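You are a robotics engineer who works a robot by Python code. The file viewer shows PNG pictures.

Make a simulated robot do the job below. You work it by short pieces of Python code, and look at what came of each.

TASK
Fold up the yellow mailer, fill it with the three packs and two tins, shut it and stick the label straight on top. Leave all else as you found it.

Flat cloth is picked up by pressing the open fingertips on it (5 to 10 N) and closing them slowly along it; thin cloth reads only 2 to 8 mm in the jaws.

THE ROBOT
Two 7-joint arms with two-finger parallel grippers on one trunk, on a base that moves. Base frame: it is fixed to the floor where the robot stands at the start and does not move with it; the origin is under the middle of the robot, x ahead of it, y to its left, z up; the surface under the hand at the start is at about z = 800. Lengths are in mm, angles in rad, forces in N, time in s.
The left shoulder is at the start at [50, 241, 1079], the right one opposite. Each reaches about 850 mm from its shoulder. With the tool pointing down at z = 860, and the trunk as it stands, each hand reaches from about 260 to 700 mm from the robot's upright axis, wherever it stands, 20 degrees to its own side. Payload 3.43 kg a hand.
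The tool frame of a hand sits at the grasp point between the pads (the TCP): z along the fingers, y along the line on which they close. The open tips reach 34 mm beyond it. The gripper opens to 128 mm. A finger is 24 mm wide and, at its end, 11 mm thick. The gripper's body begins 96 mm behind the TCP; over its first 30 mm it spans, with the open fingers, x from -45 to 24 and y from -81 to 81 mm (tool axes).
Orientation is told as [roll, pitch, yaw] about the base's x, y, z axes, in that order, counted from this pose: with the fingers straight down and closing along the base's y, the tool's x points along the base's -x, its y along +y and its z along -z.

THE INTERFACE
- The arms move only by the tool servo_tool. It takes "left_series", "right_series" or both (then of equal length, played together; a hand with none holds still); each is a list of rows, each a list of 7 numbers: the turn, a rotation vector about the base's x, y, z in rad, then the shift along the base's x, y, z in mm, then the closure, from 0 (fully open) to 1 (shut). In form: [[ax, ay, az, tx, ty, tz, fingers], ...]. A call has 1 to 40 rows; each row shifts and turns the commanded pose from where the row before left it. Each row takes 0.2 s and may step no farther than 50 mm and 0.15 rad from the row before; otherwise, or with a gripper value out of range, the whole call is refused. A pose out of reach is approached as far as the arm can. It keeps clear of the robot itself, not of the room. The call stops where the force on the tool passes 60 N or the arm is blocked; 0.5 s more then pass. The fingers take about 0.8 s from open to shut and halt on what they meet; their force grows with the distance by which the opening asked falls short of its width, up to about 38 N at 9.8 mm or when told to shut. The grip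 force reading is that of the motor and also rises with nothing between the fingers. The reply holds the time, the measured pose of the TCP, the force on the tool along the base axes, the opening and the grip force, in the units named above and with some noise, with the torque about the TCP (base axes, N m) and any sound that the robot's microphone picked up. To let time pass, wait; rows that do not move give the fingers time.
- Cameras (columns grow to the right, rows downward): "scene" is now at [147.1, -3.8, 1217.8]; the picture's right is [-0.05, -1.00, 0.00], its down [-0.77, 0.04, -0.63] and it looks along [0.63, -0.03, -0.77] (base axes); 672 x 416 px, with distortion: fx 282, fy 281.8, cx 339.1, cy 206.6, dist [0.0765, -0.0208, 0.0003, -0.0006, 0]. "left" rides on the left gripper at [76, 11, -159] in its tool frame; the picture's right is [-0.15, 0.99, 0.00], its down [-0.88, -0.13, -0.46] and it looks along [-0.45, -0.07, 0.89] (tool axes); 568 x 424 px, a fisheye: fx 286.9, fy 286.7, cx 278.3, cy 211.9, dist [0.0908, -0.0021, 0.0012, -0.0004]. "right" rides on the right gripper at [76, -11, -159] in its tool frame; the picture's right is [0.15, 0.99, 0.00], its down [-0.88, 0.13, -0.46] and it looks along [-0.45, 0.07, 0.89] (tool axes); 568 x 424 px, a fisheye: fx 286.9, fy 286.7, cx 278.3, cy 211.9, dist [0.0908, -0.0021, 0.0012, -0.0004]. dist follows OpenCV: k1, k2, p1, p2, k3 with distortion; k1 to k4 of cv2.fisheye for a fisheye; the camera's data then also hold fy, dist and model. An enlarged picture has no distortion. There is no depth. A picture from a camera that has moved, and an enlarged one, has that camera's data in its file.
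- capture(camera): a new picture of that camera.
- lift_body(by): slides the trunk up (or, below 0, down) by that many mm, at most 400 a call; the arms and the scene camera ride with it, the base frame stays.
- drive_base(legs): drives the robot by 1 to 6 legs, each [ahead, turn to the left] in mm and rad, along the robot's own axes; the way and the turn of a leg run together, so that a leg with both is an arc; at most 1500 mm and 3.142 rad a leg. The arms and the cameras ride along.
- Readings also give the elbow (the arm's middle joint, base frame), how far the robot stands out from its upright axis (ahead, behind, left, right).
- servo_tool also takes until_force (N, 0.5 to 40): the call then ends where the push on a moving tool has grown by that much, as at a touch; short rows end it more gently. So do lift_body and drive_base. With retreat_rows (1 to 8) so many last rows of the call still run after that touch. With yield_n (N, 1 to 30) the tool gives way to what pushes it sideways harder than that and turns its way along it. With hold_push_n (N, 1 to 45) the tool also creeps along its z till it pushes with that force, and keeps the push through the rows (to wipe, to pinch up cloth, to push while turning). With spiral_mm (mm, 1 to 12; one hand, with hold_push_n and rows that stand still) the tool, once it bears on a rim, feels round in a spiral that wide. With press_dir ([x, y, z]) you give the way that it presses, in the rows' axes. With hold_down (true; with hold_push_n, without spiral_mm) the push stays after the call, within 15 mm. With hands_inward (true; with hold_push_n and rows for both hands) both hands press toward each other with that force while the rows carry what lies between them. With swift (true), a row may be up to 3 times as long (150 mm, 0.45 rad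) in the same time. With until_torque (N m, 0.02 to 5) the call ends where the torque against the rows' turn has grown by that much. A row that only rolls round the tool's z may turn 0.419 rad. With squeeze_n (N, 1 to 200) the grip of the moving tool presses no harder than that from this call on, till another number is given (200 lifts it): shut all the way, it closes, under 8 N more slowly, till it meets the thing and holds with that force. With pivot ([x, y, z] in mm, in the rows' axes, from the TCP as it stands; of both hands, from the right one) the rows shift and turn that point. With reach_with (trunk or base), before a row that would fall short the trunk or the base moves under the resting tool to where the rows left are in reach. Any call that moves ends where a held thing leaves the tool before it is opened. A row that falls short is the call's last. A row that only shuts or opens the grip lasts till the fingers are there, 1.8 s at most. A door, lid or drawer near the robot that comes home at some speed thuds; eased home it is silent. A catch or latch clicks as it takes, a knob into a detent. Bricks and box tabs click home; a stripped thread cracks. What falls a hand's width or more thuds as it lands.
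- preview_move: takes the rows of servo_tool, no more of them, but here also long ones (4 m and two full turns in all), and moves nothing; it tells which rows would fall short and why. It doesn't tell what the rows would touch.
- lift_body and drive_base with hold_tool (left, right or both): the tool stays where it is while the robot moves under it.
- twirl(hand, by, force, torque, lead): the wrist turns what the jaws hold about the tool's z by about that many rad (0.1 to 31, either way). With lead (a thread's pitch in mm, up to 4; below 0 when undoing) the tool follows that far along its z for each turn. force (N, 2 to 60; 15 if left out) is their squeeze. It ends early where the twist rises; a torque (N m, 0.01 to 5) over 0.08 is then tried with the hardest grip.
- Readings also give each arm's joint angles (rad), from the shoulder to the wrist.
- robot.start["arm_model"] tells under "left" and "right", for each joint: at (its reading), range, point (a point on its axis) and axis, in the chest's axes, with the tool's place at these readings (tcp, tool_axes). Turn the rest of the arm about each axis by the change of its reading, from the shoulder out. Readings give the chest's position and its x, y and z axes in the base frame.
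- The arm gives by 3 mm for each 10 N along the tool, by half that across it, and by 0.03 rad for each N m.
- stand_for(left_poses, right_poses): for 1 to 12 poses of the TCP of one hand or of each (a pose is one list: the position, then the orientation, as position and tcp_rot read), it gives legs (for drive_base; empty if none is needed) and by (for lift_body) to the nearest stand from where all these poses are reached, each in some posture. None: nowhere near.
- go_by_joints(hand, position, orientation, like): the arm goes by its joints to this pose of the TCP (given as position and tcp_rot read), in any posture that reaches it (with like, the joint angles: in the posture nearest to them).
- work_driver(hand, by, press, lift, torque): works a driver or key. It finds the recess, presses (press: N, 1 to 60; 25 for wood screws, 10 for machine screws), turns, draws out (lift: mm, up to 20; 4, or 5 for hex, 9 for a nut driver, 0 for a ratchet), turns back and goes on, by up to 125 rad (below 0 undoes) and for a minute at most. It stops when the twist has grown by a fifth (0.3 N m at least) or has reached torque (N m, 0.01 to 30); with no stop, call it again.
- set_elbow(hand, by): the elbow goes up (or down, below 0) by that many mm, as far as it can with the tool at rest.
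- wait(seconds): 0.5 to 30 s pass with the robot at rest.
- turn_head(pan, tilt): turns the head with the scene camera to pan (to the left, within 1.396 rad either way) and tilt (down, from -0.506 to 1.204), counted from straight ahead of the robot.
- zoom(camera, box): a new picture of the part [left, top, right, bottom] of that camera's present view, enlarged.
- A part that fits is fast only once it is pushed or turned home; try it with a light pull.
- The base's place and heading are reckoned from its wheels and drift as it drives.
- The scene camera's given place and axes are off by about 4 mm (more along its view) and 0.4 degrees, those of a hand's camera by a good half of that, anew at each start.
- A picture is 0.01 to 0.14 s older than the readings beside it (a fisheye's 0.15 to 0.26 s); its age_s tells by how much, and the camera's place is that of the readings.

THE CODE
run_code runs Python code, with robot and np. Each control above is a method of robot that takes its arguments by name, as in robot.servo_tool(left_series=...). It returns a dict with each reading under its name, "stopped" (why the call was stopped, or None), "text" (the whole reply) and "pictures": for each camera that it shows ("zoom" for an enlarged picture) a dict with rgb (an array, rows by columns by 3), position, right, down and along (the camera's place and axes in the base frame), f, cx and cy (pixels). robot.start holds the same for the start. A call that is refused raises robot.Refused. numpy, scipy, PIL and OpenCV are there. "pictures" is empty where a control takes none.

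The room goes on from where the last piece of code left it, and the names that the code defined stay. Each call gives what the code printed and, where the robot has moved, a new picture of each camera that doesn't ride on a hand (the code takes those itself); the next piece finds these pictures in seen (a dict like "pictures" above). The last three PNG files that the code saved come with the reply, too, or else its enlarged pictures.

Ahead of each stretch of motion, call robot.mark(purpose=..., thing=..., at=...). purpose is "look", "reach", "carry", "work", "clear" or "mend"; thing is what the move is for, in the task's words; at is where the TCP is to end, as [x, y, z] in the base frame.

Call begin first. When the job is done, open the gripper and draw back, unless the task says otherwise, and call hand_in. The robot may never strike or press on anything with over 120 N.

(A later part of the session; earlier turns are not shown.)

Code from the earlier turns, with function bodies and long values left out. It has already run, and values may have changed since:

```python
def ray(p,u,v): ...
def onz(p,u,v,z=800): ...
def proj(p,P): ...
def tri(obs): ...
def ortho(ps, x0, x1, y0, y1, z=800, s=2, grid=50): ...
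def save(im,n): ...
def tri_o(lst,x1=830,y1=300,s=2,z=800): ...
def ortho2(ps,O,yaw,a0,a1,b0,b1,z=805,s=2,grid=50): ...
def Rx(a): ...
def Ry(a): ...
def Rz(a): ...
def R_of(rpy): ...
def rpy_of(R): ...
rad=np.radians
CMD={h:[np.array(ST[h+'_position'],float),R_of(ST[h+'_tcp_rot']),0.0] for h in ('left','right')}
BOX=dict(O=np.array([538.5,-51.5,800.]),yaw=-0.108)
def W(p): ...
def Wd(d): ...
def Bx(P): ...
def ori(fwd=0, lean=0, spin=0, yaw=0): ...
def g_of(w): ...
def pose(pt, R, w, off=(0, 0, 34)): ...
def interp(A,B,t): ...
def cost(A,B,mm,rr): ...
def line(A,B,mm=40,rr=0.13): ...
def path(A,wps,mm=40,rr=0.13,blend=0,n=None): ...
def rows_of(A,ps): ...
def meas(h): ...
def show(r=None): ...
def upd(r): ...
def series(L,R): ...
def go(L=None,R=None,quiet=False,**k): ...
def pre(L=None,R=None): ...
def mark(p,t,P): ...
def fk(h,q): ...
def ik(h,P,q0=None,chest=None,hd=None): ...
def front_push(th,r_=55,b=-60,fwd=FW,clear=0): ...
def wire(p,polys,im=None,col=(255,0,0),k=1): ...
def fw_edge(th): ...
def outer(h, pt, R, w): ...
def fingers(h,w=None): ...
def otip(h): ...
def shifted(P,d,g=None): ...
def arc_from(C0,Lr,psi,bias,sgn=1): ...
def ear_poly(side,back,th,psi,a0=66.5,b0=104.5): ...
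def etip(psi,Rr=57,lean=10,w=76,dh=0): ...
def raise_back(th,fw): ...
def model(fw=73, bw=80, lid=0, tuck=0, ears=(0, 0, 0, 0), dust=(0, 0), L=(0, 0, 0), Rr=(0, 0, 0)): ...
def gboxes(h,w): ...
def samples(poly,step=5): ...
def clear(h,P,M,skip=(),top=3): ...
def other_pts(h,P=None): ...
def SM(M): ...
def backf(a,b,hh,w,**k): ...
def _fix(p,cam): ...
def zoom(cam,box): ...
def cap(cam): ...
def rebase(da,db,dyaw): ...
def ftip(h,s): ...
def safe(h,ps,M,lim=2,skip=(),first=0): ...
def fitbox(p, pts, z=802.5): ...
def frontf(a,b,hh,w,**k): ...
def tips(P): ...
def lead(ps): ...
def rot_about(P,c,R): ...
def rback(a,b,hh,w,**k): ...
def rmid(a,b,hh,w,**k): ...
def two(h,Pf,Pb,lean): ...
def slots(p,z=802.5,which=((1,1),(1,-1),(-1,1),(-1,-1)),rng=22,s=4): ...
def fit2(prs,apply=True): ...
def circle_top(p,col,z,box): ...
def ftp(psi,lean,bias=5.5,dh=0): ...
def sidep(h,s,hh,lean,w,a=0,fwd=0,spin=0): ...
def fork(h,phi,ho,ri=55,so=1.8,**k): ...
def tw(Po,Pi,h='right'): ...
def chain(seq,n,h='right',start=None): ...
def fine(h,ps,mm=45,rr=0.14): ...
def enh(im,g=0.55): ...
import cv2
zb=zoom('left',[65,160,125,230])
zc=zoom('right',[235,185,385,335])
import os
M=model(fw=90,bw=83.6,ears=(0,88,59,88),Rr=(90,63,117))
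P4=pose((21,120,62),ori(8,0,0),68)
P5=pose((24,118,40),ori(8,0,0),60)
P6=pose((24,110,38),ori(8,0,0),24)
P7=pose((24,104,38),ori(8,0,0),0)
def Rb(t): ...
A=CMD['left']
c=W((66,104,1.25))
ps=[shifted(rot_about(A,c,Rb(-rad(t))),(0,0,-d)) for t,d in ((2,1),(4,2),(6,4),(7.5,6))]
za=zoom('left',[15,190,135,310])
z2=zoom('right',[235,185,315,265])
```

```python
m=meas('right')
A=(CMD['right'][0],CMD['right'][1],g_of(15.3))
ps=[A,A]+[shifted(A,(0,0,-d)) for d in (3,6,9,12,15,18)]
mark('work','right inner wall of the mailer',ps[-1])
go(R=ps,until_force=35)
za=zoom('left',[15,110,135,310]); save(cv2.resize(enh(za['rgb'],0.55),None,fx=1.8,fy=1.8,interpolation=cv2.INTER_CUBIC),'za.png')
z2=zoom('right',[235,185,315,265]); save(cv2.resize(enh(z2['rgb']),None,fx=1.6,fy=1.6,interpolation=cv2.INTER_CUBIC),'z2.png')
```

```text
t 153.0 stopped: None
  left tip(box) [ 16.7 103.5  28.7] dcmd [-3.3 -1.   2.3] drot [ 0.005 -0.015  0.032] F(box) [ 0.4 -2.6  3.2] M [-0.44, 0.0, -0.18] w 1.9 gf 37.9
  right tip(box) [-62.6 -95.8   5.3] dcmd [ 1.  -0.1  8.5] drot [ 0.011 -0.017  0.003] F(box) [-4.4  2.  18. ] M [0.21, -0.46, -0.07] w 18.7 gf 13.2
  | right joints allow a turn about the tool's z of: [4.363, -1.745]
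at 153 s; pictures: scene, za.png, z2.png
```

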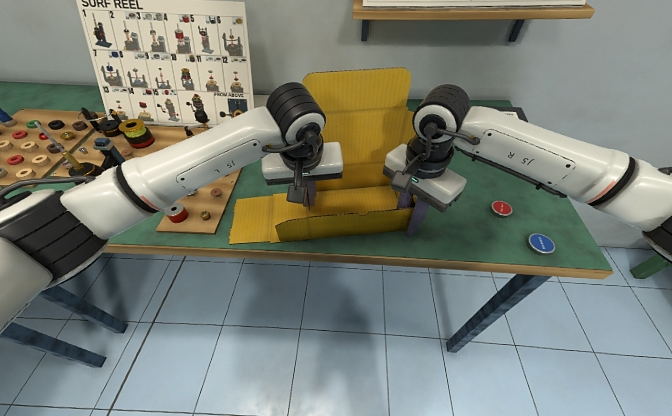

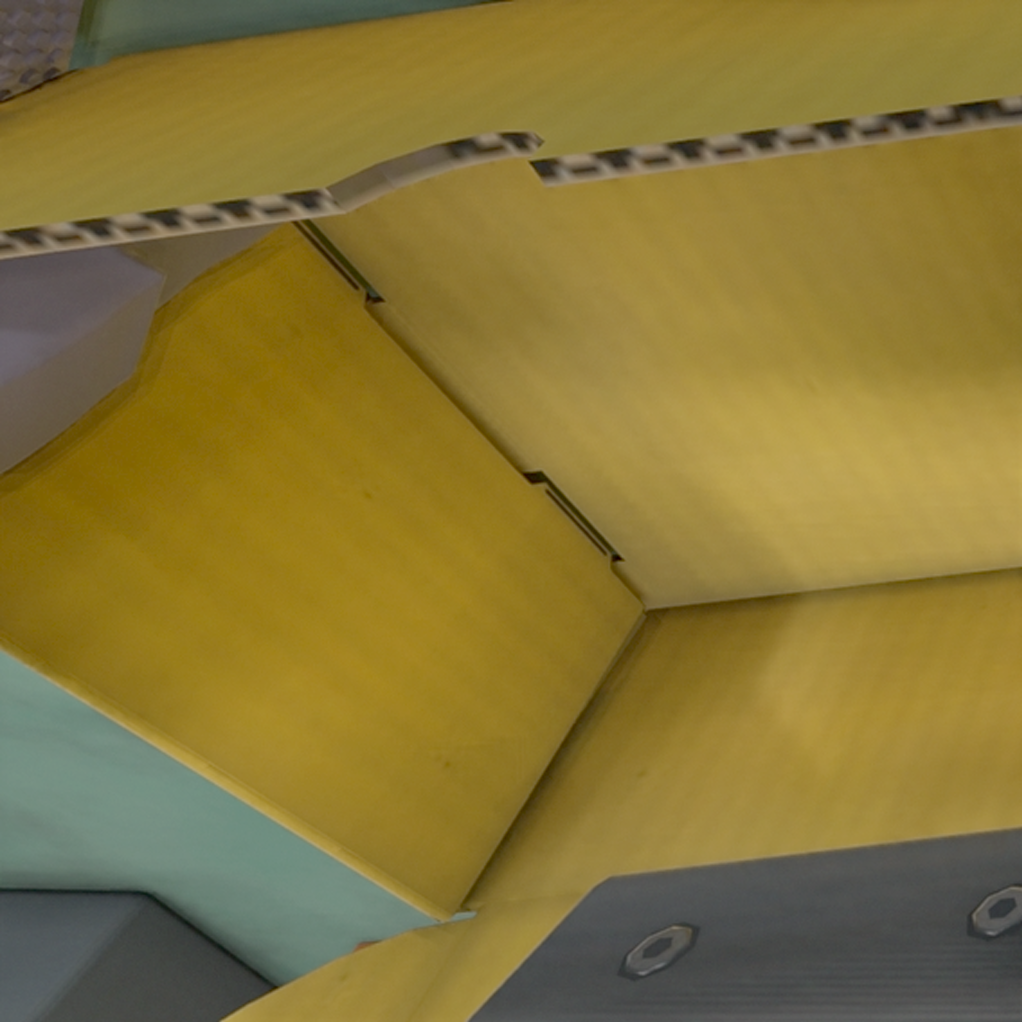

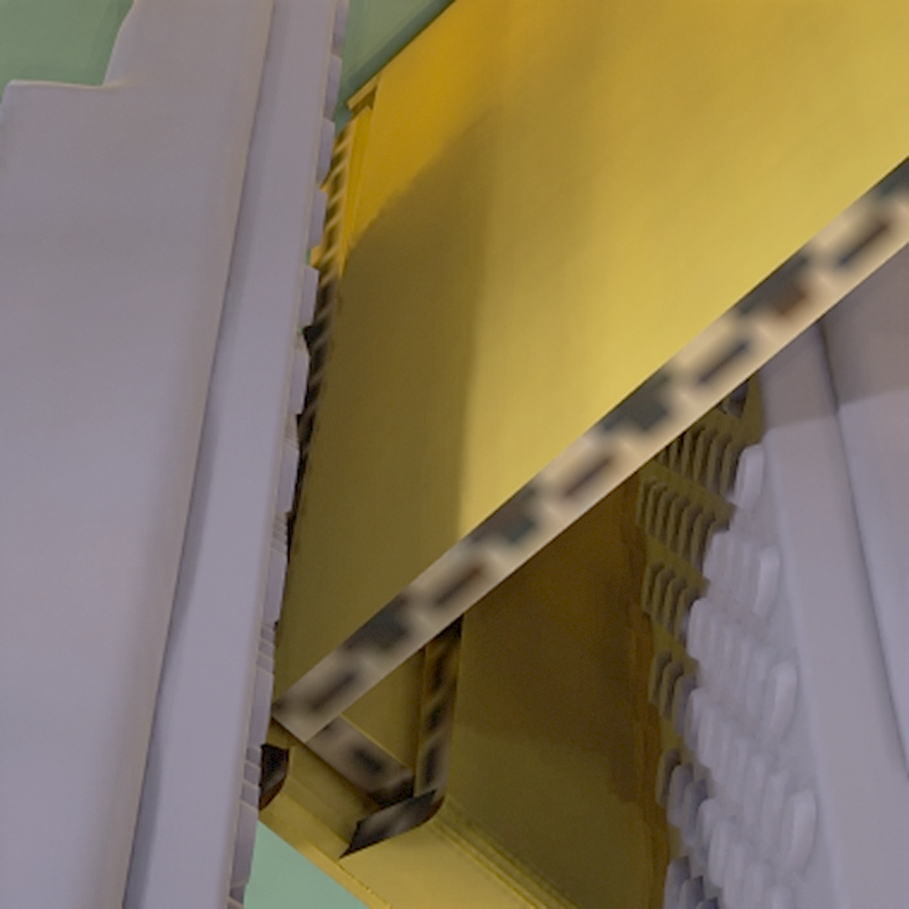

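```python
zt=zoom('right',[300,215,400,315]); 
M=model(fw=90,bw=90,ears=(0,88,88,88),Rr=(90,63,117)); M['other']=other_pts('right')
M2=dict(M); M2.update({k:v for k,v in model(fw=90,bw=90,ears=(0,88,58,88)).items() if k=='be1'})
A=meas('left')
P0=(A[0].copy(),A[1].copy(),g_of(14))
P1=pose((14,105,90),ori(8,-6,3),14)
for a,fw,ln in ((30,10,-76),(36,12,-76),(36,15,-74)):
    P3=pose((a,-101,89),ori(fw,ln,6),0,off=(0,11,27))
    print(a,fw,ln,tips(P3)[0],clear('left',P3,M2,top=6))
P2=pose((20,30,108),ori(10,-42,5),0)
P2b=pose((30,-55,101),ori(12,-62,6),0)
P3=pose((36,-101,89),ori(12,-76,6),0,off=(0,11,27))
ps=fine('left',[P0]+path(P0,[P1,P2,P2b,P3],mm=40,rr=0.13,blend=20))
for P in ps: print(tips(P),clear('left',P,M2))
pre(L=ps)
```

```text
30 10 -76 [32.0, -110.0, 98.0] [(3, 'other', 'fin-'), (4, 'i-1', 'tip+'), (4, 'o-1', 'tip+'), (10, 'be-1', 'tip+'), (11, 'lid', 'plug'), (14, 'other', 'rail')]
36 12 -76 [39.0, -110.0, 98.0] [(4, 'other', 'fin-'), (5, 'i-1', 'tip+'), (5, 'o-1', 'tip+'), (10, 'be-1', 'tip+'), (10, 'lid', 'plug'), (14, 'other', 'rail')]
36 15 -74 [39.0, -110.0, 98.0] [(2, 'other', 'fin-'), (5, 'i-1', 'tip+'), (5, 'o-1', 'tip+'), (6, 'other', 'rail'), (10, 'be-1', 'tip+'), (13, 'f', 'hous')]
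[[17.0, 96.0, 29.0], [16.0, 110.0, 29.0]] [(5, 'be1', 'tip+'), (11, 'be1', 'fin+'), (23, 'base', 'tip+')]
[[15.0, 97.0, 68.0], [15.0, 111.0, 67.0]] [(5, 'be1', 'tip+'), (26, 'be1', 'tip-'), (32, 'lid', 'plug')]
[[15.0, 89.0, 89.0], [15.0, 101.0, 87.0]] [(17, 'be1', 'tip+'), (29, 'tuck', 'plug'), (36, 'be1', 'tip-')]
[[16.0, 76.0, 96.0], [16.0, 85.0, 93.0]] [(30, 'be1', 'tip+'), (30, 'tuck', 'plug'), (36, 'tuck', 'hous')]
[[17.0, 62.0, 99.0], [17.0, 68.0, 96.0]] [(31, 'tuck', 'plug'), (35, 'tuck', 'hous'), (36, 'lid', 'tip-')]
[[18.0, 48.0, 103.0], [18.0, 52.0, 101.0]] [(32, 'tuck', 'plug'), (35, 'lid', 'tip-'), (35, 'tuck', 'hous')]
[[20.0, 32.0, 106.0], [20.0, 33.0, 105.0]] [(30, 'd1', 'plug'), (31, 'tuck', 'plug'), (33, 'lid', 'plug')]
[[22.0, 10.0, 106.0], [22.0, 10.0, 106.0]] [(24, 'lid', 'plug'), (25, 'd1', 'plug'), (25, 'tuck', 'plug')]
[[26.0, -21.0, 104.0], [26.0, -21.0, 104.0]] [(20, 'lid', 'plug'), (22, 'd1', 'plug'), (22, 'tuck', 'plug')]
[[30.0, -52.0, 101.0], [30.0, -52.0, 101.0]] [(18, 'lid', 'plug'), (19, 'other', 'tip-'), (20, 'other', 'fin-')]
[[34.0, -81.0, 100.0], [34.0, -81.0, 100.0]] [(10, 'other', 'fin-'), (13, 'other', 'tip-'), (14, 'lid', 'plug')]
[[39.0, -110.0, 98.0], [39.0, -110.0, 98.0]] [(4, 'other', 'fin-'), (5, 'i-1', 'tip+'), (5, 'o-1', 'tip+')]
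every row is in reach
at 153 s; pictures: scene, 435_zoom.png
```

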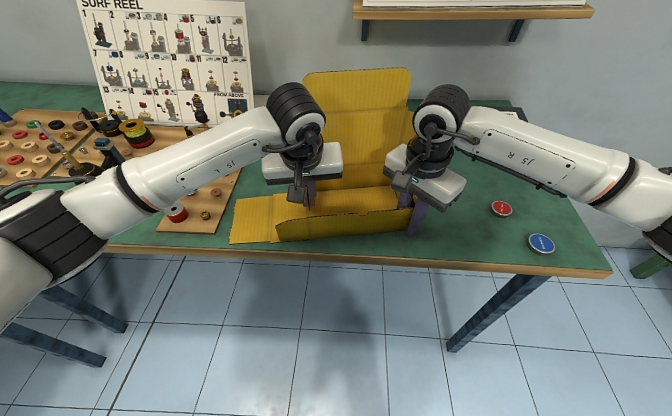

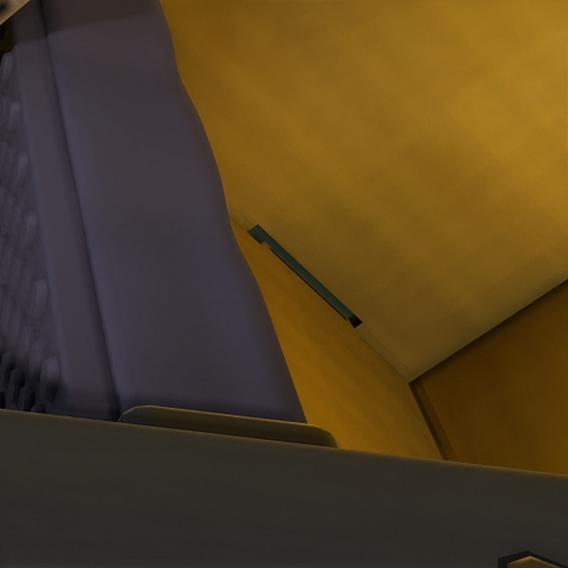

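```python
Pr=(CMD['right'][0],CMD['right'][1],g_of(11.5))
mark('work','right inner wall of the mailer',Pr)
go(R=[Pr],quiet=True)
ps=fine('left',[P0]+path(P0,[P1],mm=40,rr=0.13))
mark('clear','back-left ear of the mailer',P1)
go(L=ps)
za=zoom('left',[15,110,135,310]); save(cv2.resize(enh(za['rgb'],0.55),None,fx=1.8,fy=1.8,interpolation=cv2.INTER_CUBIC),'za.png')
```

```text
t 155.5 stopped: None
  left tip(box) [ 12.3 108.3  89.9] dcmd [-1.9  2.4 -0.1] drot [ 0.022 -0.003  0.029] F(box) [ 0.2 -0.5  0.4] M [0.0, 0.0, 0.0] w 13.9 gf 0.0
  right tip(box) [-63.4 -97.5   4.7] dcmd [ 0.1 -1.6  7.9] drot [ 0.01  -0.018  0.004] F(box) [-1.   2.5 17.7] M [0.3, -0.33, 0.03] w 17.9 gf 22.9
  | left joints allow a turn about the tool's z of: [1.047, -5.236]
at 155 s; pictures: scene, za.png
```

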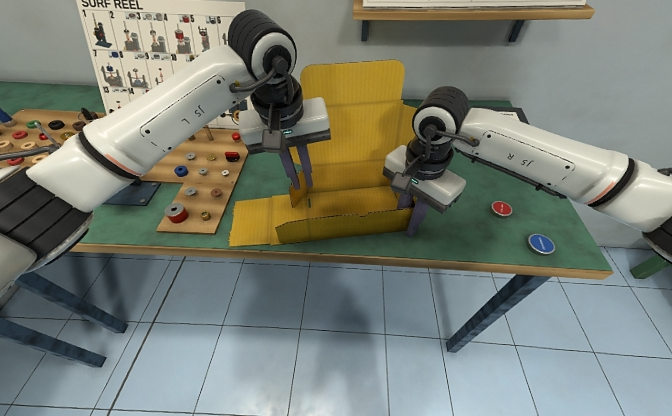

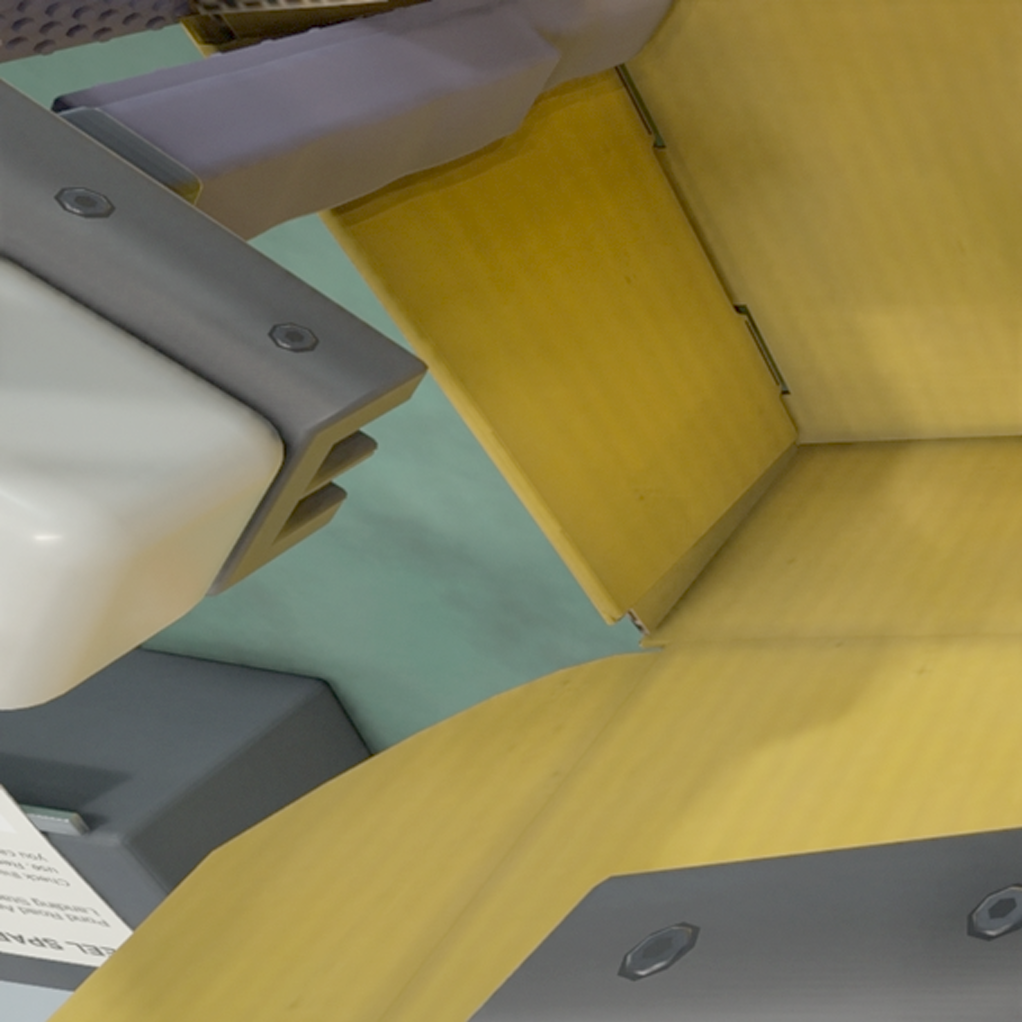

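```python
pl=cap('left')
o=ortho2([pl],BOX['O'],BOX['yaw'],-110,110,-130,300,z=802.5,s=3,grid=20); save(o,'o.png')
print(slots(pl,which=((1,1),(-1,1))))
P=two('left',(-82,162,18),(43,157,37),25); print(tips(P),Bx(P[0]),(Rz(-BOX['yaw'])@P[1]).round(2))
sc=zoom('scene',[220,50,460,260])
M=model(fw=90,bw=85,ears=(0,88,58,88),Rr=(90,63,117))
save(wire(sc,list(M.values())),'z.png')
import dis; print(gboxes(20))
```

```text
[((np.float64(34.53103207810321), np.float64(101.33926080892608)), (35, 100.5))]
[[43.0, 157.0, 37.0], [-82.0, 162.0, 18.0]] [-24.69275189 145.16797848  57.89125675] [[ 0.03 -0.99  0.15]
 [-0.91  0.04  0.42]
 [-0.42 -0.15 -0.89]]
Traceback (most recent call last):
  File "code109", line 8, in <module>
    import dis; print(gboxes(20))
                      ~~~~~~^^^^
TypeError: gboxes() missing 1 required positional argument: 'w'
at 155 s; pictures: o.png, z.png
```

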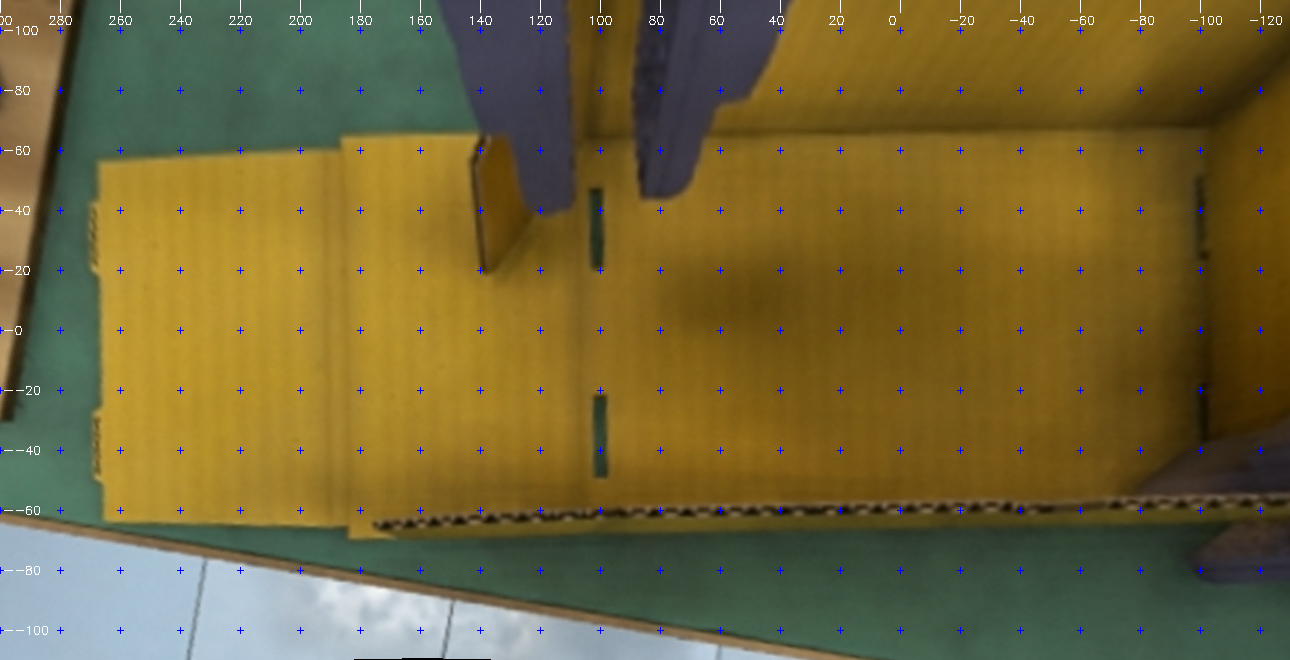

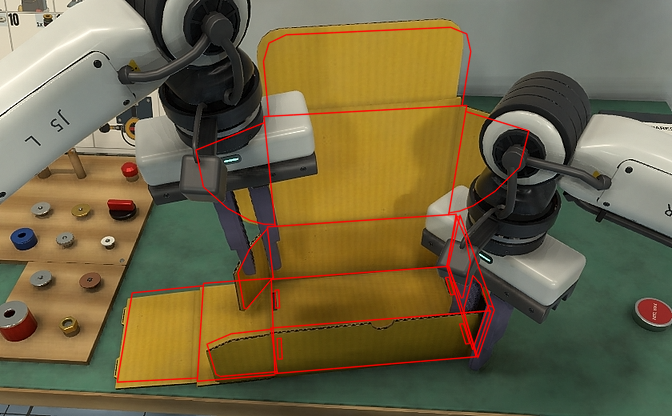

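```python
fit2([((34.5,101.3),(35,100.5)),((-35.5,100.0),(-35,100.5)),((37.3,-100.0),(35,-100.5))])
M=model(fw=90,bw=85,ears=(0,88,56,88),Rr=(90,63,117)); M['other']=other_pts('right')
A=CMD['left']
S0=two('left',(-78,160,18),(45,152,37),25)
Sup=shifted(S0,(0,14,68))
Smid=pose((-10,150,104),ori(9,-14,45),70)
app=fine('left',path(A,[Smid,Sup,shifted(S0,(0,8,36)),S0],mm=40,rr=0.135,blend=20))
for P in app: print(tips(P),clear('left',P,M))
seq=[((-60,160,19),(44,148,36),25),((-47,156,20),(39,143,35),25),((-36,147,21),(35,138,34),25),((-28,134,22),(32,130,33),25),((-24,119,23),(31,118,32),24),((-24,104,23),(29,104,32),22),((-25,90,23),(29,90,32),20),((-28,77,22),(31,77,32),17),((-35,67,21),(39,66,32),15)]
fold=[two('left',*s) for s in seq]
def earang(P,which):
    out=None
    for be in range(175,-1,-1):
        e=[0,88,56,88]; e[0 if which=='fe1' else 2]=be
        m=model(fw=90,bw=85,ears=tuple(e)); c=clear('left',P,{which:m[which]},top=1)[0]
        if c[0]<=0: return be,c
for P in fold: print(tips(P),round(128*(1-P[2])),clear('left',P,M,skip=('fe1','be1'),top=2),earang(P,'fe1'),earang(P,'be1'))
pre(L=app+fold)
```

```text
fit [0.9 0.1] 0.0142 res [[0.0, 0.2], [0.0, -0.1], [-0.0, -0.1]]
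[[12.0, 101.0, 94.0], [8.0, 124.0, 91.0]] [(22, 'be1', 'tip+'), (33, 'be1', 'tip-'), (48, 'lid', 'tip-')]
[[11.0, 105.0, 98.0], [1.0, 136.0, 92.0]] [(27, 'be1', 'tip+'), (33, 'be1', 'tip-'), (49, 'd1', 'tip-')]
[[10.0, 109.0, 102.0], [-7.0, 147.0, 92.0]] [(34, 'be1', 'tip+'), (34, 'be1', 'tip-'), (47, 'fe1', 'tip+')]
[[11.0, 114.0, 106.0], [-16.0, 157.0, 93.0]] [(35, 'be1', 'tip-'), (40, 'fe1', 'tip+'), (45, 'be1', 'tip+')]
[[14.0, 119.0, 109.0], [-25.0, 166.0, 93.0]] [(35, 'fe1', 'tip+'), (36, 'be1', 'tip-'), (45, 'd1', 'tip-')]
[[18.0, 125.0, 110.0], [-33.0, 172.0, 93.0]] [(31, 'fe1', 'tip+'), (36, 'be1', 'tip-'), (41, 'd1', 'tip-')]
[[23.0, 130.0, 109.0], [-41.0, 176.0, 92.0]] [(28, 'fe1', 'tip+'), (35, 'be1', 'tip-'), (36, 'd1', 'tip-')]
[[28.0, 135.0, 108.0], [-48.0, 179.0, 91.0]] [(26, 'fe1', 'tip+'), (32, 'd1', 'tip-'), (33, 'be1', 'tip-')]
[[33.0, 140.0, 107.0], [-55.0, 180.0, 90.0]] [(25, 'fe1', 'tip+'), (28, 'd1', 'tip-'), (29, 'be1', 'tip-')]
[[37.0, 146.0, 105.0], [-61.0, 179.0, 89.0]] [(22, 'fe1', 'tip+'), (25, 'd1', 'tip-'), (27, 'be1', 'tip-')]
[[41.0, 153.0, 103.0], [-68.0, 178.0, 86.0]] [(19, 'fe1', 'tip+'), (24, 'd1', 'tip-'), (24, 'other', 'cam')]
[[44.0, 160.0, 99.0], [-74.0, 175.0, 81.0]] [(15, 'fe1', 'tip+'), (16, 'other', 'cam'), (22, 'd1', 'tip-')]
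[[45.0, 160.0, 75.0], [-78.0, 168.0, 56.0]] [(4, 'other', 'cam'), (12, 'fe1', 'tip+'), (19, 'be1', 'tip-')]
[[45.0, 152.0, 37.0], [-78.0, 160.0, 18.0]] [(-3, 'be1', 'fin-'), (-2, 'be1', 'tip-'), (2, 'other', 'cam')]
[[44.0, 148.0, 36.0], [-60.0, 160.0, 19.0]] 106 [(3, 'other', 'cam'), (10, 'o1', 'tip+')] (7, (0, 'fe1', 'tip+')) (72, (0, 'be1', 'fin-'))
[[39.0, 143.0, 35.0], [-47.0, 156.0, 20.0]] 88 [(2, 'other', 'cam'), (10, 'other', 'wrist')] (24, (0, 'fe1', 'tip+')) (81, (0, 'be1', 'fin-'))
[[35.0, 138.0, 34.0], [-36.0, 147.0, 21.0]] 73 [(-5, 'other', 'cam'), (4, 'f', 'fin+')] (74, (0, 'fe1', 'fin+')) (90, (0, 'be1', 'fin-'))
[[32.0, 130.0, 33.0], [-28.0, 134.0, 22.0]] 61 [(-14, 'other', 'cam'), (-7, 'other', 'wrist')] (154, (0, 'fe1', 'fin+')) (105, (0, 'be1', 'fin-'))
[[31.0, 118.0, 32.0], [-24.0, 119.0, 23.0]] 56 [(-21, 'other', 'cam'), (-13, 'other', 'wrist')] (152, (0, 'fe1', 'fin+')) (121, (0, 'be1', 'fin-'))
[[29.0, 104.0, 32.0], [-24.0, 104.0, 23.0]] 54 [(-21, 'other', 'cam'), (-20, 'other', 'wrist')] (160, (0, 'fe1', 'fin+')) (134, (0, 'be1', 'fin-'))
[[29.0, 90.0, 32.0], [-25.0, 90.0, 23.0]] 55 [(-23, 'other', 'wrist'), (-21, 'other', 'cam')] (164, (0, 'fe1', 'fin+')) (137, (0, 'be1', 'tip-'))
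[[31.0, 77.0, 32.0], [-28.0, 77.0, 22.0]] 60 [(-23, 'other', 'wrist'), (-22, 'other', 'cam')] (169, (0, 'fe1', 'fin+')) (146, (0, 'be1', 'tip-'))
[[39.0, 66.0, 32.0], [-35.0, 67.0, 21.0]] 75 [(-22, 'other', 'cam'), (-21, 'other', 'wrist')] (175, (-1, 'fe1', 'fin+')) (159, (0, 'be1', 'tip-'))
every row is in reach
at 155 s; pictures: scene
```

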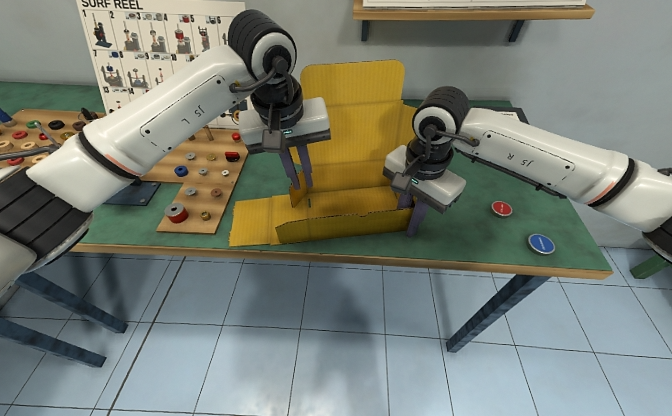

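```python
S0=two('left',(-78,160,18),(45,152,37),-25)
Sup=shifted(S0,(0,14,68))
Smid=pose((-10,150,104),ori(9,-14,45),70)
app=fine('left',path(A,[Smid,Sup,shifted(S0,(0,8,36)),S0],mm=40,rr=0.135,blend=20))
for P in app: print(tips(P),clear('left',P,M))
fold=[two('left',s[0],s[1],-s[2]) for s in seq]
for P in fold: print(tips(P),round(128*(1-P[2])),clear('left',P,M,skip=('fe1','be1'),top=2),earang(P,'fe1'),earang(P,'be1'))
pre(L=app+fold)
print(gboxes('left',20))
```

```text
[[12.0, 101.0, 94.0], [8.0, 124.0, 91.0]] [(22, 'be1', 'tip+'), (33, 'be1', 'tip-'), (48, 'lid', 'tip-')]
[[11.0, 104.0, 98.0], [1.0, 135.0, 92.0]] [(27, 'be1', 'tip+'), (33, 'be1', 'tip-'), (49, 'd1', 'tip-')]
[[10.0, 108.0, 101.0], [-6.0, 146.0, 92.0]] [(33, 'be1', 'tip+'), (34, 'be1', 'tip-'), (47, 'fe1', 'tip+')]
[[11.0, 113.0, 105.0], [-15.0, 156.0, 93.0]] [(35, 'be1', 'tip-'), (41, 'fe1', 'tip+'), (44, 'be1', 'tip+')]
[[13.0, 119.0, 109.0], [-24.0, 164.0, 93.0]] [(36, 'be1', 'tip-'), (36, 'fe1', 'tip+'), (46, 'd1', 'tip-')]
[[16.0, 124.0, 111.0], [-33.0, 171.0, 92.0]] [(31, 'fe1', 'tip+'), (37, 'be1', 'tip-'), (43, 'd1', 'tip-')]
[[20.0, 130.0, 112.0], [-42.0, 175.0, 90.0]] [(28, 'fe1', 'tip+'), (37, 'be1', 'tip-'), (39, 'd1', 'tip-')]
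[[25.0, 136.0, 112.0], [-51.0, 178.0, 89.0]] [(27, 'fe1', 'tip+'), (34, 'd1', 'tip-'), (37, 'd1', 'fin-')]
[[31.0, 143.0, 111.0], [-59.0, 178.0, 87.0]] [(26, 'fe1', 'tip+'), (29, 'd1', 'tip-'), (31, 'd1', 'fin-')]
[[37.0, 151.0, 108.0], [-67.0, 177.0, 85.0]] [(25, 'fe1', 'tip+'), (27, 'd1', 'fin-'), (27, 'd1', 'tip-')]
[[42.0, 159.0, 102.0], [-74.0, 175.0, 81.0]] [(23, 'fe1', 'tip+'), (24, 'd1', 'fin-'), (24, 'd1', 'tip-')]
[[45.0, 160.0, 74.0], [-78.0, 168.0, 55.0]] [(12, 'fe1', 'tip+'), (21, 'd1', 'fin-'), (23, 'be1', 'tip-')]
[[45.0, 152.0, 37.0], [-78.0, 160.0, 18.0]] [(11, 'fe1', 'tip+'), (14, 'o1', 'tip+'), (17, 'be1', 'tip-')]
[[44.0, 148.0, 36.0], [-60.0, 160.0, 19.0]] 106 [(10, 'o1', 'tip+'), (17, 'i1', 'tip+')] (6, (0, 'fe1', 'tip+')) (37, (0, 'be1', 'tip-'))
[[39.0, 143.0, 35.0], [-47.0, 156.0, 20.0]] 88 [(11, 'o1', 'tip+'), (20, 'i1', 'tip+')] (22, (0, 'fe1', 'tip+')) (46, (0, 'be1', 'tip-'))
[[35.0, 138.0, 34.0], [-36.0, 147.0, 21.0]] 73 [(12, 'o1', 'tip+'), (21, 'd1', 'rail')] (40, (0, 'fe1', 'tip+')) (54, (0, 'be1', 'tip-'))
[[32.0, 130.0, 33.0], [-28.0, 134.0, 22.0]] 61 [(13, 'o1', 'tip+'), (19, 'd1', 'rail')] (59, (0, 'fe1', 'tip+')) (68, (0, 'be1', 'tip-'))
[[31.0, 118.0, 32.0], [-24.0, 119.0, 23.0]] 56 [(14, 'o1', 'tip+'), (15, 'd1', 'rail')] (83, (0, 'fe1', 'tip+')) (85, (0, 'be1', 'tip-'))
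[[29.0, 104.0, 32.0], [-24.0, 104.0, 23.0]] 54 [(14, 'o1', 'tip+'), (16, 'base', 'tip+')] (110, (0, 'fe1', 'tip+')) (106, (0, 'be1', 'tip-'))
[[29.0, 90.0, 32.0], [-25.0, 90.0, 23.0]] 55 [(11, 'f', 'fin+'), (14, 'base', 'tip+')] (131, (0, 'fe1', 'tip+')) (130, (0, 'be1', 'tip-'))
[[31.0, 77.0, 32.0], [-28.0, 77.0, 22.0]] 60 [(8, 'f', 'fin+'), (14, 'base', 'tip+')] (157, (0, 'fe1', 'fin+')) (144, (0, 'be1', 'tip-'))
[[39.0, 66.0, 32.0], [-35.0, 67.0, 21.0]] 75 [(2, 'f', 'fin+'), (12, 'f', 'tip+')] (175, (0, 'fe1', 'fin+')) (158, (0, 'be1', 'tip-'))
every row is in reach
{'tip+': ([0, 16.0, 11.5], [12, 6, 22.5]), 'fin+': ([0, 20.0, -53.5], [12, 10, 42.5]), 'tip-': ([0, -16.0, 11.5], [12, 6, 22.5]), 'fin-': ([0, -20.0, -53.5], [12, 10, 42.5]), 'rail': ([0, 0, -111], [24, 81, 15]), 'plug': ([-33, 0, -125], [12, 18, 25]), 'hous': ([0, 0, -146], [33, 84, 20]), 'wrist': ([0, 0, -225], [45, 45, 60]), 'cam': ([80, 11, -172], [26, 24, 26])}
at 155 s; pictures: scene
```

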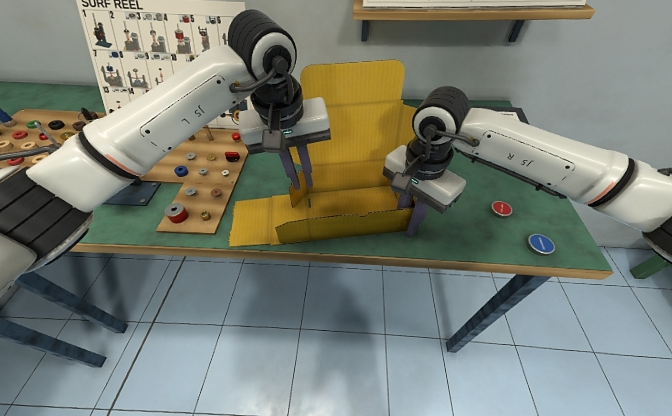

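```python
seq[-3:]=[((-24,90,23),(29,90,32),20),((-26,78,23),(32,77,32),18),((-28,69,22),(39,66,32),17)]
fold=[two('left',s[0],s[1],-s[2]) for s in seq]
for P in fold[-3:]: print(tips(P),round(128*(1-P[2])),clear('left',P,M,skip=('fe1','be1'),top=2),earang(P,'fe1'),earang(P,'be1'))
if safe('left',app,M,lim=5):
    mark('reach','left ears of the mailer',S0)
    go(L=app)
    pl=cap('left'); save(pl['rgb'],'l.png')
    sc=zoom('scene',[200,100,440,270]); save(sc['rgb'],'z.png')
```

```text
[[29.0, 90.0, 32.0], [-24.0, 90.0, 23.0]] 54 [(12, 'f', 'fin+'), (15, 'base', 'tip+')] (129, (0, 'fe1', 'tip+')) (130, (0, 'be1', 'tip-'))
[[32.0, 77.0, 32.0], [-26.0, 78.0, 23.0]] 59 [(11, 'f', 'fin+'), (13, 'd1', 'rail')] (150, (0, 'fe1', 'fin+')) (144, (0, 'be1', 'tip-'))
[[39.0, 66.0, 32.0], [-28.0, 69.0, 22.0]] 68 [(9, 'd1', 'rail'), (10, 'f', 'fin+')] (161, (0, 'fe1', 'fin+')) (157, (0, 'be1', 'tip-'))
[(22, 'be1', 'tip+'), (27, 'be1', 'tip+'), (33, 'be1', 'tip+'), (35, 'be1', 'tip-'), (36, 'be1', 'tip-'), (31, 'fe1', 'tip+'), (28, 'fe1', 'tip+'), (27, 'fe1', 'tip+'), (26, 'fe1', 'tip+'), (25, 'fe1', 'tip+'), (23, 'fe1', 'tip+'), (12, 'fe1', 'tip+'), (11, 'fe1', 'tip+')]
every row is in reach
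t 159.1 stopped: None
  left tip(box) [-18.9 158.7  25.5] dcmd [-1.6  2.4 -1.7] drot [0.008 0.036 0.015] F(box) [ 0.4 -0.6 -0.3] M [0.0, 0.01, -0.04] w 124.8 gf 0.1
  right tip(box) [-65.7 -96.6   4.7] dcmd [ 0.1 -1.6  7.9] drot [ 0.01  -0.018  0.004] F(box) [-2.   2.3 16.8] M [0.28, -0.37, 0.01] w 17.8 gf 22.6
  | left joints allow a turn about the tool's z of: [2.269, -4.189]
at 159 s; pictures: scene, l.png, z.png
```

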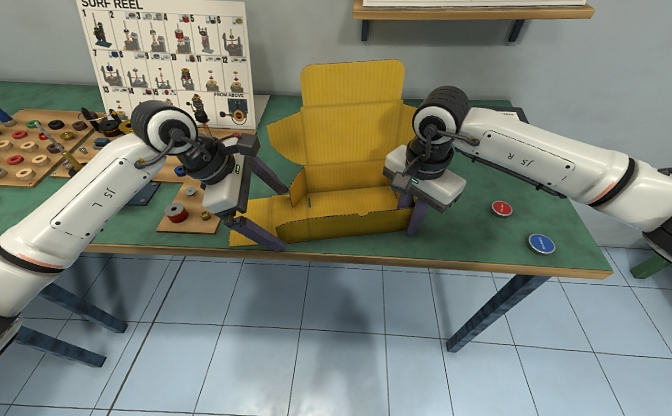

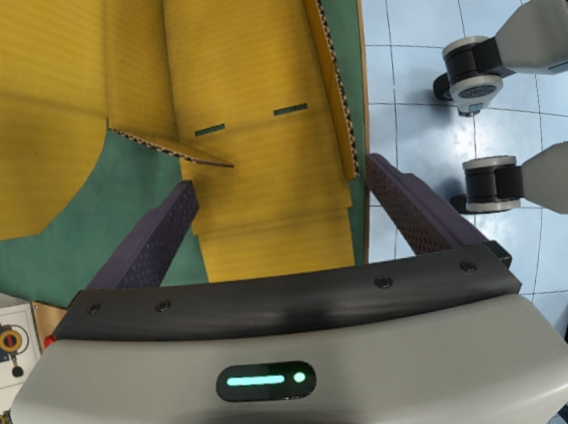

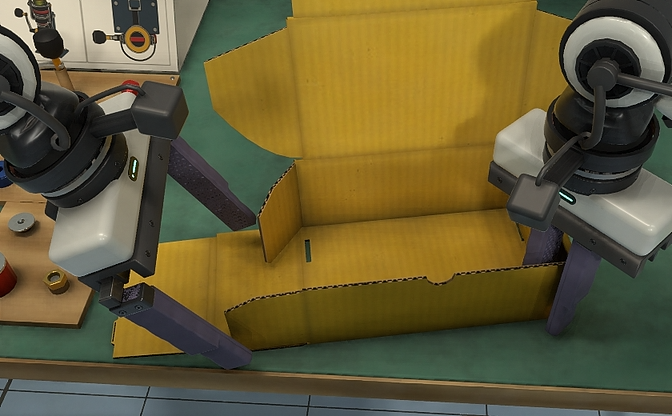

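```python
fold=[shifted(two('left',s[0],s[1],-s[2]),(1,-2,1)) for s in seq]
ps=fine('left',fold)
mark('work','left ears of the mailer',ps[-1])
go(L=ps,until_force=14)
pl=cap('left'); save(pl['rgb'],'l.png')
sc=zoom('scene',[200,100,440,270]); save(sc['rgb'],'z.png')
```

```text
t 163.8 stopped: None
  left tip(box) [ 4.7 68.5 27.7] dcmd [-0.6  2.6 -0. ] drot [0.008 0.042 0.015] F(box) [-0.   1.1 -0.7] M [0.01, 0.02, 0.03] w 67.9 gf 0.0
  right tip(box) [-65.3 -97.1   4.6] dcmd [ 0.4 -2.   7.8] drot [ 0.01  -0.022 -0.002] F(box) [-2.8  2.  16.6] M [0.19, -0.64, -0.08] w 17.8 gf 22.0
  | left joints allow a turn about the tool's z of: [2.443, -4.014]
at 164 s; pictures: scene, l.png, z.png
```

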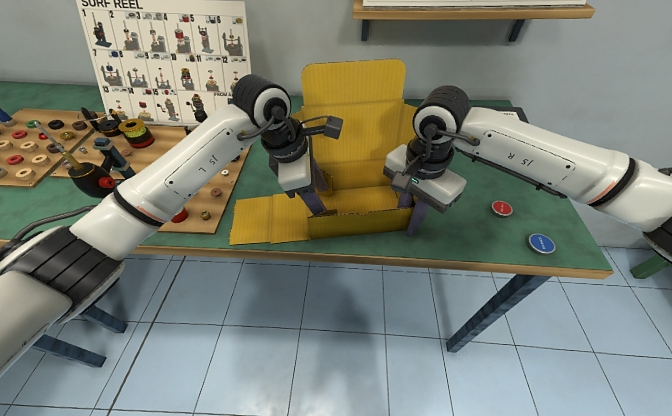

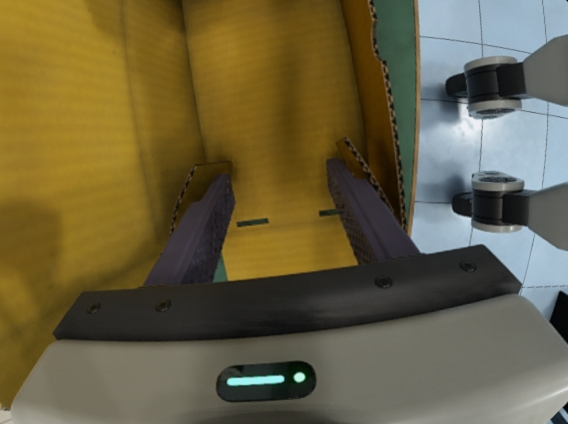

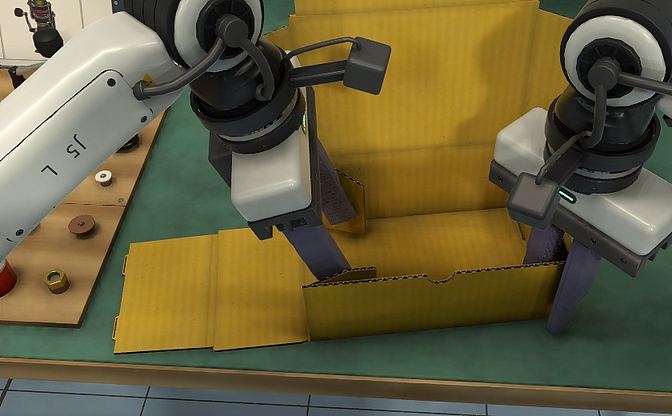

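```python
def bz(p,u,v,h): return Bx(onz(p,u,v,800+h)).round(1).ravel()
print('front hinge top',bz(sc,304,285,78),'tip top',bz(sc,375,268,68))
print('back tip bottom',bz(sc,366,233,9),'tip top',bz(sc,364,184,70))
print('L: front tip top',bz(pl,345,139,68),'back tip top',bz(pl,196,166,70),'back tip bot',bz(pl,231,163,9))
Mx=model(fw=90,bw=85,ears=(155,88,150,88),Rr=(90,63,117))
z=zoom('left',[150,110,430,290]); save(wire(z,[Mx['fe1'],Mx['be1'],Mx['f'],Mx['b']]),'z.png')
```

```text
front hinge top [-67.4 104.3  78. ] tip top [-49.1  48.5  68. ]
back tip bottom [40.8 47.6  9. ] tip top [43.5 48.1 70. ]
L: front tip top [-41.9  47.   68. ] back tip top [45.6 47.1 70. ] back tip bot [43.3 48.   9. ]
at 164 s; pictures: z.png
```

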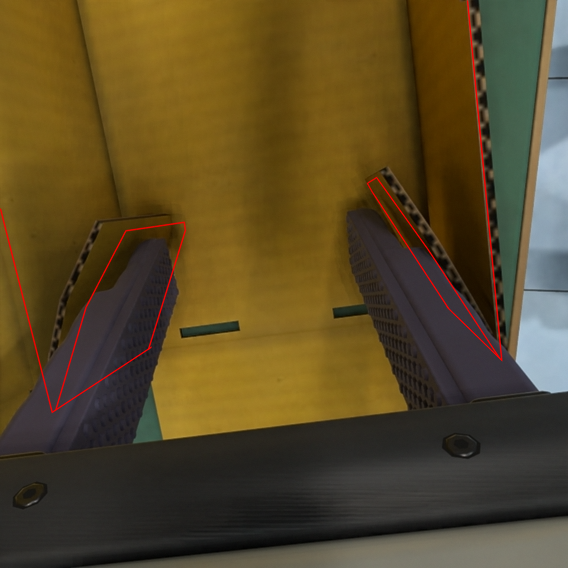

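```python
A=CMD['left']
R1=shifted(two('left',(-24,86,34),(31,86,43),-19),(1,-2,0))
R2=shifted(two('left',(-23,101,62),(29,101,71),-20),(1,-2,0))
R3=shifted(two('left',(-22,106,92),(26,106,100),-16),(1,-2,0))
C0=pose((3,104,92),ori(15,0,0),34)
Mr=model(fw=90,bw=85,ears=(88,88,88,88),Rr=(90,63,117)); Mr['other']=other_pts('right')
ps=fine('left',path(A,[R1,R2,R3],mm=30,rr=0.13))+path(R3,[C0],mm=40,rr=0.135)
for P in ps: print(tips(P),clear('left',P,Mr))
if safe('left',ps,Mr,lim=4,skip=('fe1','be1')):
    mark('reach','left ears of the mailer',C0)
    go(L=ps)
    pl=cap('left'); save(pl['rgb'],'l.png')
    z=zoom('left',[190,40,370,220]); save(wire(z,[Mr['fe1'],Mr['be1'],Mr['f'],Mr['b']]),'z.png')
```

```text
[[32.0, 87.0, 48.0], [-23.0, 87.0, 39.0]] [(-6, 'fe1', 'tip+'), (-3, 'be1', 'tip-'), (1, 'fe1', 'fin+')]
[[30.0, 99.0, 73.0], [-22.0, 99.0, 64.0]] [(-6, 'be1', 'tip-'), (-6, 'fe1', 'tip+'), (26, 'd1', 'rail')]
[[27.0, 104.0, 100.0], [-21.0, 104.0, 92.0]] [(14, 'fe1', 'tip+'), (22, 'be1', 'tip-'), (35, 'd1', 'tip-')]
[[26.0, 101.0, 100.0], [-21.0, 107.0, 91.0]] [(14, 'fe1', 'tip+'), (21, 'be1', 'tip-'), (31, 'tuck', 'rail')]
[[24.0, 98.0, 100.0], [-20.0, 110.0, 90.0]] [(14, 'fe1', 'tip+'), (21, 'be1', 'tip-'), (32, 'tuck', 'rail')]
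[[22.0, 96.0, 99.0], [-19.0, 113.0, 90.0]] [(14, 'fe1', 'tip+'), (21, 'be1', 'tip-'), (31, 'tuck', 'rail')]
[[20.0, 94.0, 99.0], [-17.0, 115.0, 89.0]] [(14, 'fe1', 'tip+'), (22, 'be1', 'tip-'), (28, 'tuck', 'rail')]
[[17.0, 92.0, 98.0], [-15.0, 117.0, 89.0]] [(15, 'fe1', 'tip+'), (23, 'be1', 'tip-'), (27, 'tuck', 'rail')]
[[15.0, 90.0, 97.0], [-13.0, 119.0, 89.0]] [(16, 'fe1', 'tip+'), (24, 'be1', 'tip-'), (32, 'tuck', 'hous')]
[[13.0, 89.0, 96.0], [-11.0, 121.0, 89.0]] [(18, 'fe1', 'tip+'), (25, 'be1', 'tip-'), (33, 'be1', 'tip+')]
[[11.0, 88.0, 96.0], [-8.0, 122.0, 90.0]] [(20, 'fe1', 'tip+'), (26, 'be1', 'tip-'), (32, 'be1', 'tip+')]
[[9.0, 87.0, 95.0], [-5.0, 122.0, 90.0]] [(21, 'fe1', 'tip+'), (27, 'be1', 'tip-'), (32, 'be1', 'tip+')]
[[7.0, 87.0, 94.0], [-2.0, 122.0, 91.0]] [(23, 'fe1', 'tip+'), (28, 'be1', 'tip-'), (31, 'be1', 'tip+')]
[[5.0, 87.0, 93.0], [0.0, 122.0, 91.0]] [(25, 'fe1', 'tip+'), (29, 'be1', 'tip-'), (30, 'be1', 'tip+')]
[[3.0, 87.0, 92.0], [3.0, 121.0, 92.0]] [(27, 'fe1', 'tip+'), (28, 'be1', 'tip+'), (29, 'fe1', 'tip-')]
[(15, 'd1', 'rail'), (26, 'd1', 'rail'), (35, 'd1', 'tip-'), (31, 'tuck', 'rail'), (32, 'tuck', 'rail'), (31, 'tuck', 'rail'), (28, 'tuck', 'rail'), (27, 'tuck', 'rail'), (32, 'tuck', 'hous'), (39, 'tuck', 'hous'), (47, 'tuck', 'hous'), (50, 'lid', 'tip-'), (49, 'other', 'rail'), (49, 'other', 'rail'), (46, 'other', 'rail')]
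every row is in reach
t 167.4 stopped: None
  left tip(box) [  2.6 108.5  91.8] dcmd [-1.   3.5 -0.3] drot [ 0.023 -0.017  0.033] F(box) [-0.4 -0.4 -0.2] M [-0.03, -0.01, 0.0] w 33.8 gf 0.1
  right tip(box) [-65.4 -96.2   3.5] dcmd [ 0.3 -1.1  6.7] drot [ 0.01  -0.022 -0.002] F(box) [-2.6  1.9 16. ] M [0.21, -0.61, -0.02] w 17.8 gf 21.9
  | left joints allow a turn about the tool's z of: [1.222, -5.061]
at 167 s; pictures: scene, l.png, z.png
```

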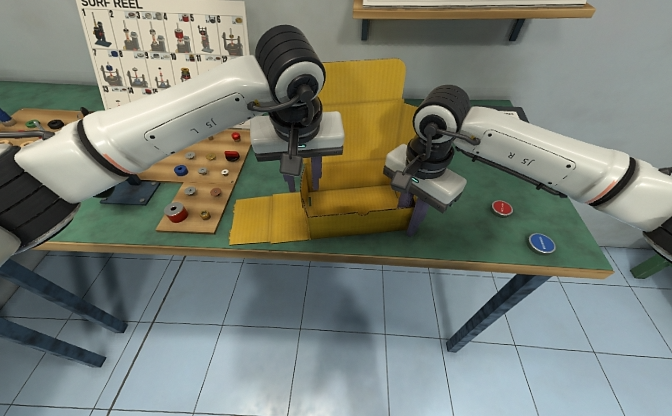

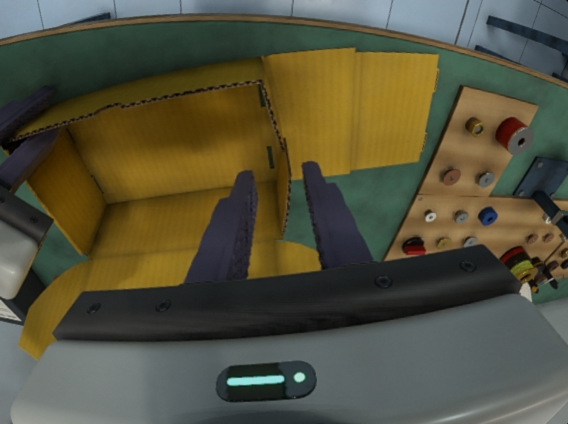

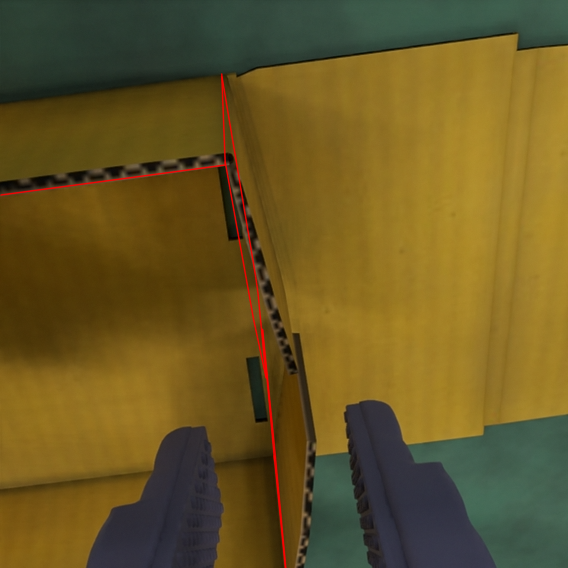

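```python
C1=pose((9,108,62),ori(15,0,0),34)
C2=pose((10,106,36),ori(15,0,0),30)
C3=pose((10,102,34),ori(15,0,0),0)
mark('reach','left ears of the mailer',C3)
go(L=[C1,C2],quiet=True)
go(L=[C3,C3],squeeze_n=10)
ps=[shifted(C3,(0,0,-d)) for d in (5,10,14,18)]
mark('work','front and back walls of the mailer',ps[-1])
go(L=ps,until_force=25)
pl=cap('left'); save(pl['rgb'],'l.png')
za=zoom('left',[0,110,150,310]); save(cv2.resize(enh(za['rgb'],0.55),None,fx=1.8,fy=1.8,interpolation=cv2.INTER_CUBIC),'za.png')
```

```text
t 169.8 stopped: None
  left tip(box) [  8.7 104.9  33.7] dcmd [-1.7  1.9 -0.4] drot [ 0.023 -0.011  0.037] F(box) [-0.2  0.1 -1.1] M [0.0, 0.0, -0.01] w 15.0 gf 0.1
  right tip(box) [-65.4 -96.2   3.5] dcmd [ 0.3 -1.1  6.7] drot [ 0.01  -0.022 -0.002] F(box) [-3.   0.9 16.3] M [0.11, -0.62, -0.03] w 17.8 gf 21.9
  | left joints allow a turn about the tool's z of: [1.222, -5.236]
t 171.1 stopped: None
  left tip(box) [ 10.1 103.7  23.2] dcmd [-0.4  1.3  7.1] drot [ 0.007 -0.016  0.03 ] F(box) [ 0.5  1.3 15.7] M [-0.25, 0.03, -0.17] w 3.3 gf 13.4
  right tip(box) [-65.4 -96.3   3.5] dcmd [ 0.4 -1.1  6.7] drot [ 0.007 -0.018 -0.008] F(box) [-0.6  1.8 15.3] M [0.12, -0.61, -0.17] w 17.8 gf 21.9
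  | left joints allow a turn about the tool's z of: [1.222, -5.236]
at 171 s; pictures: scene, l.png, za.png
```

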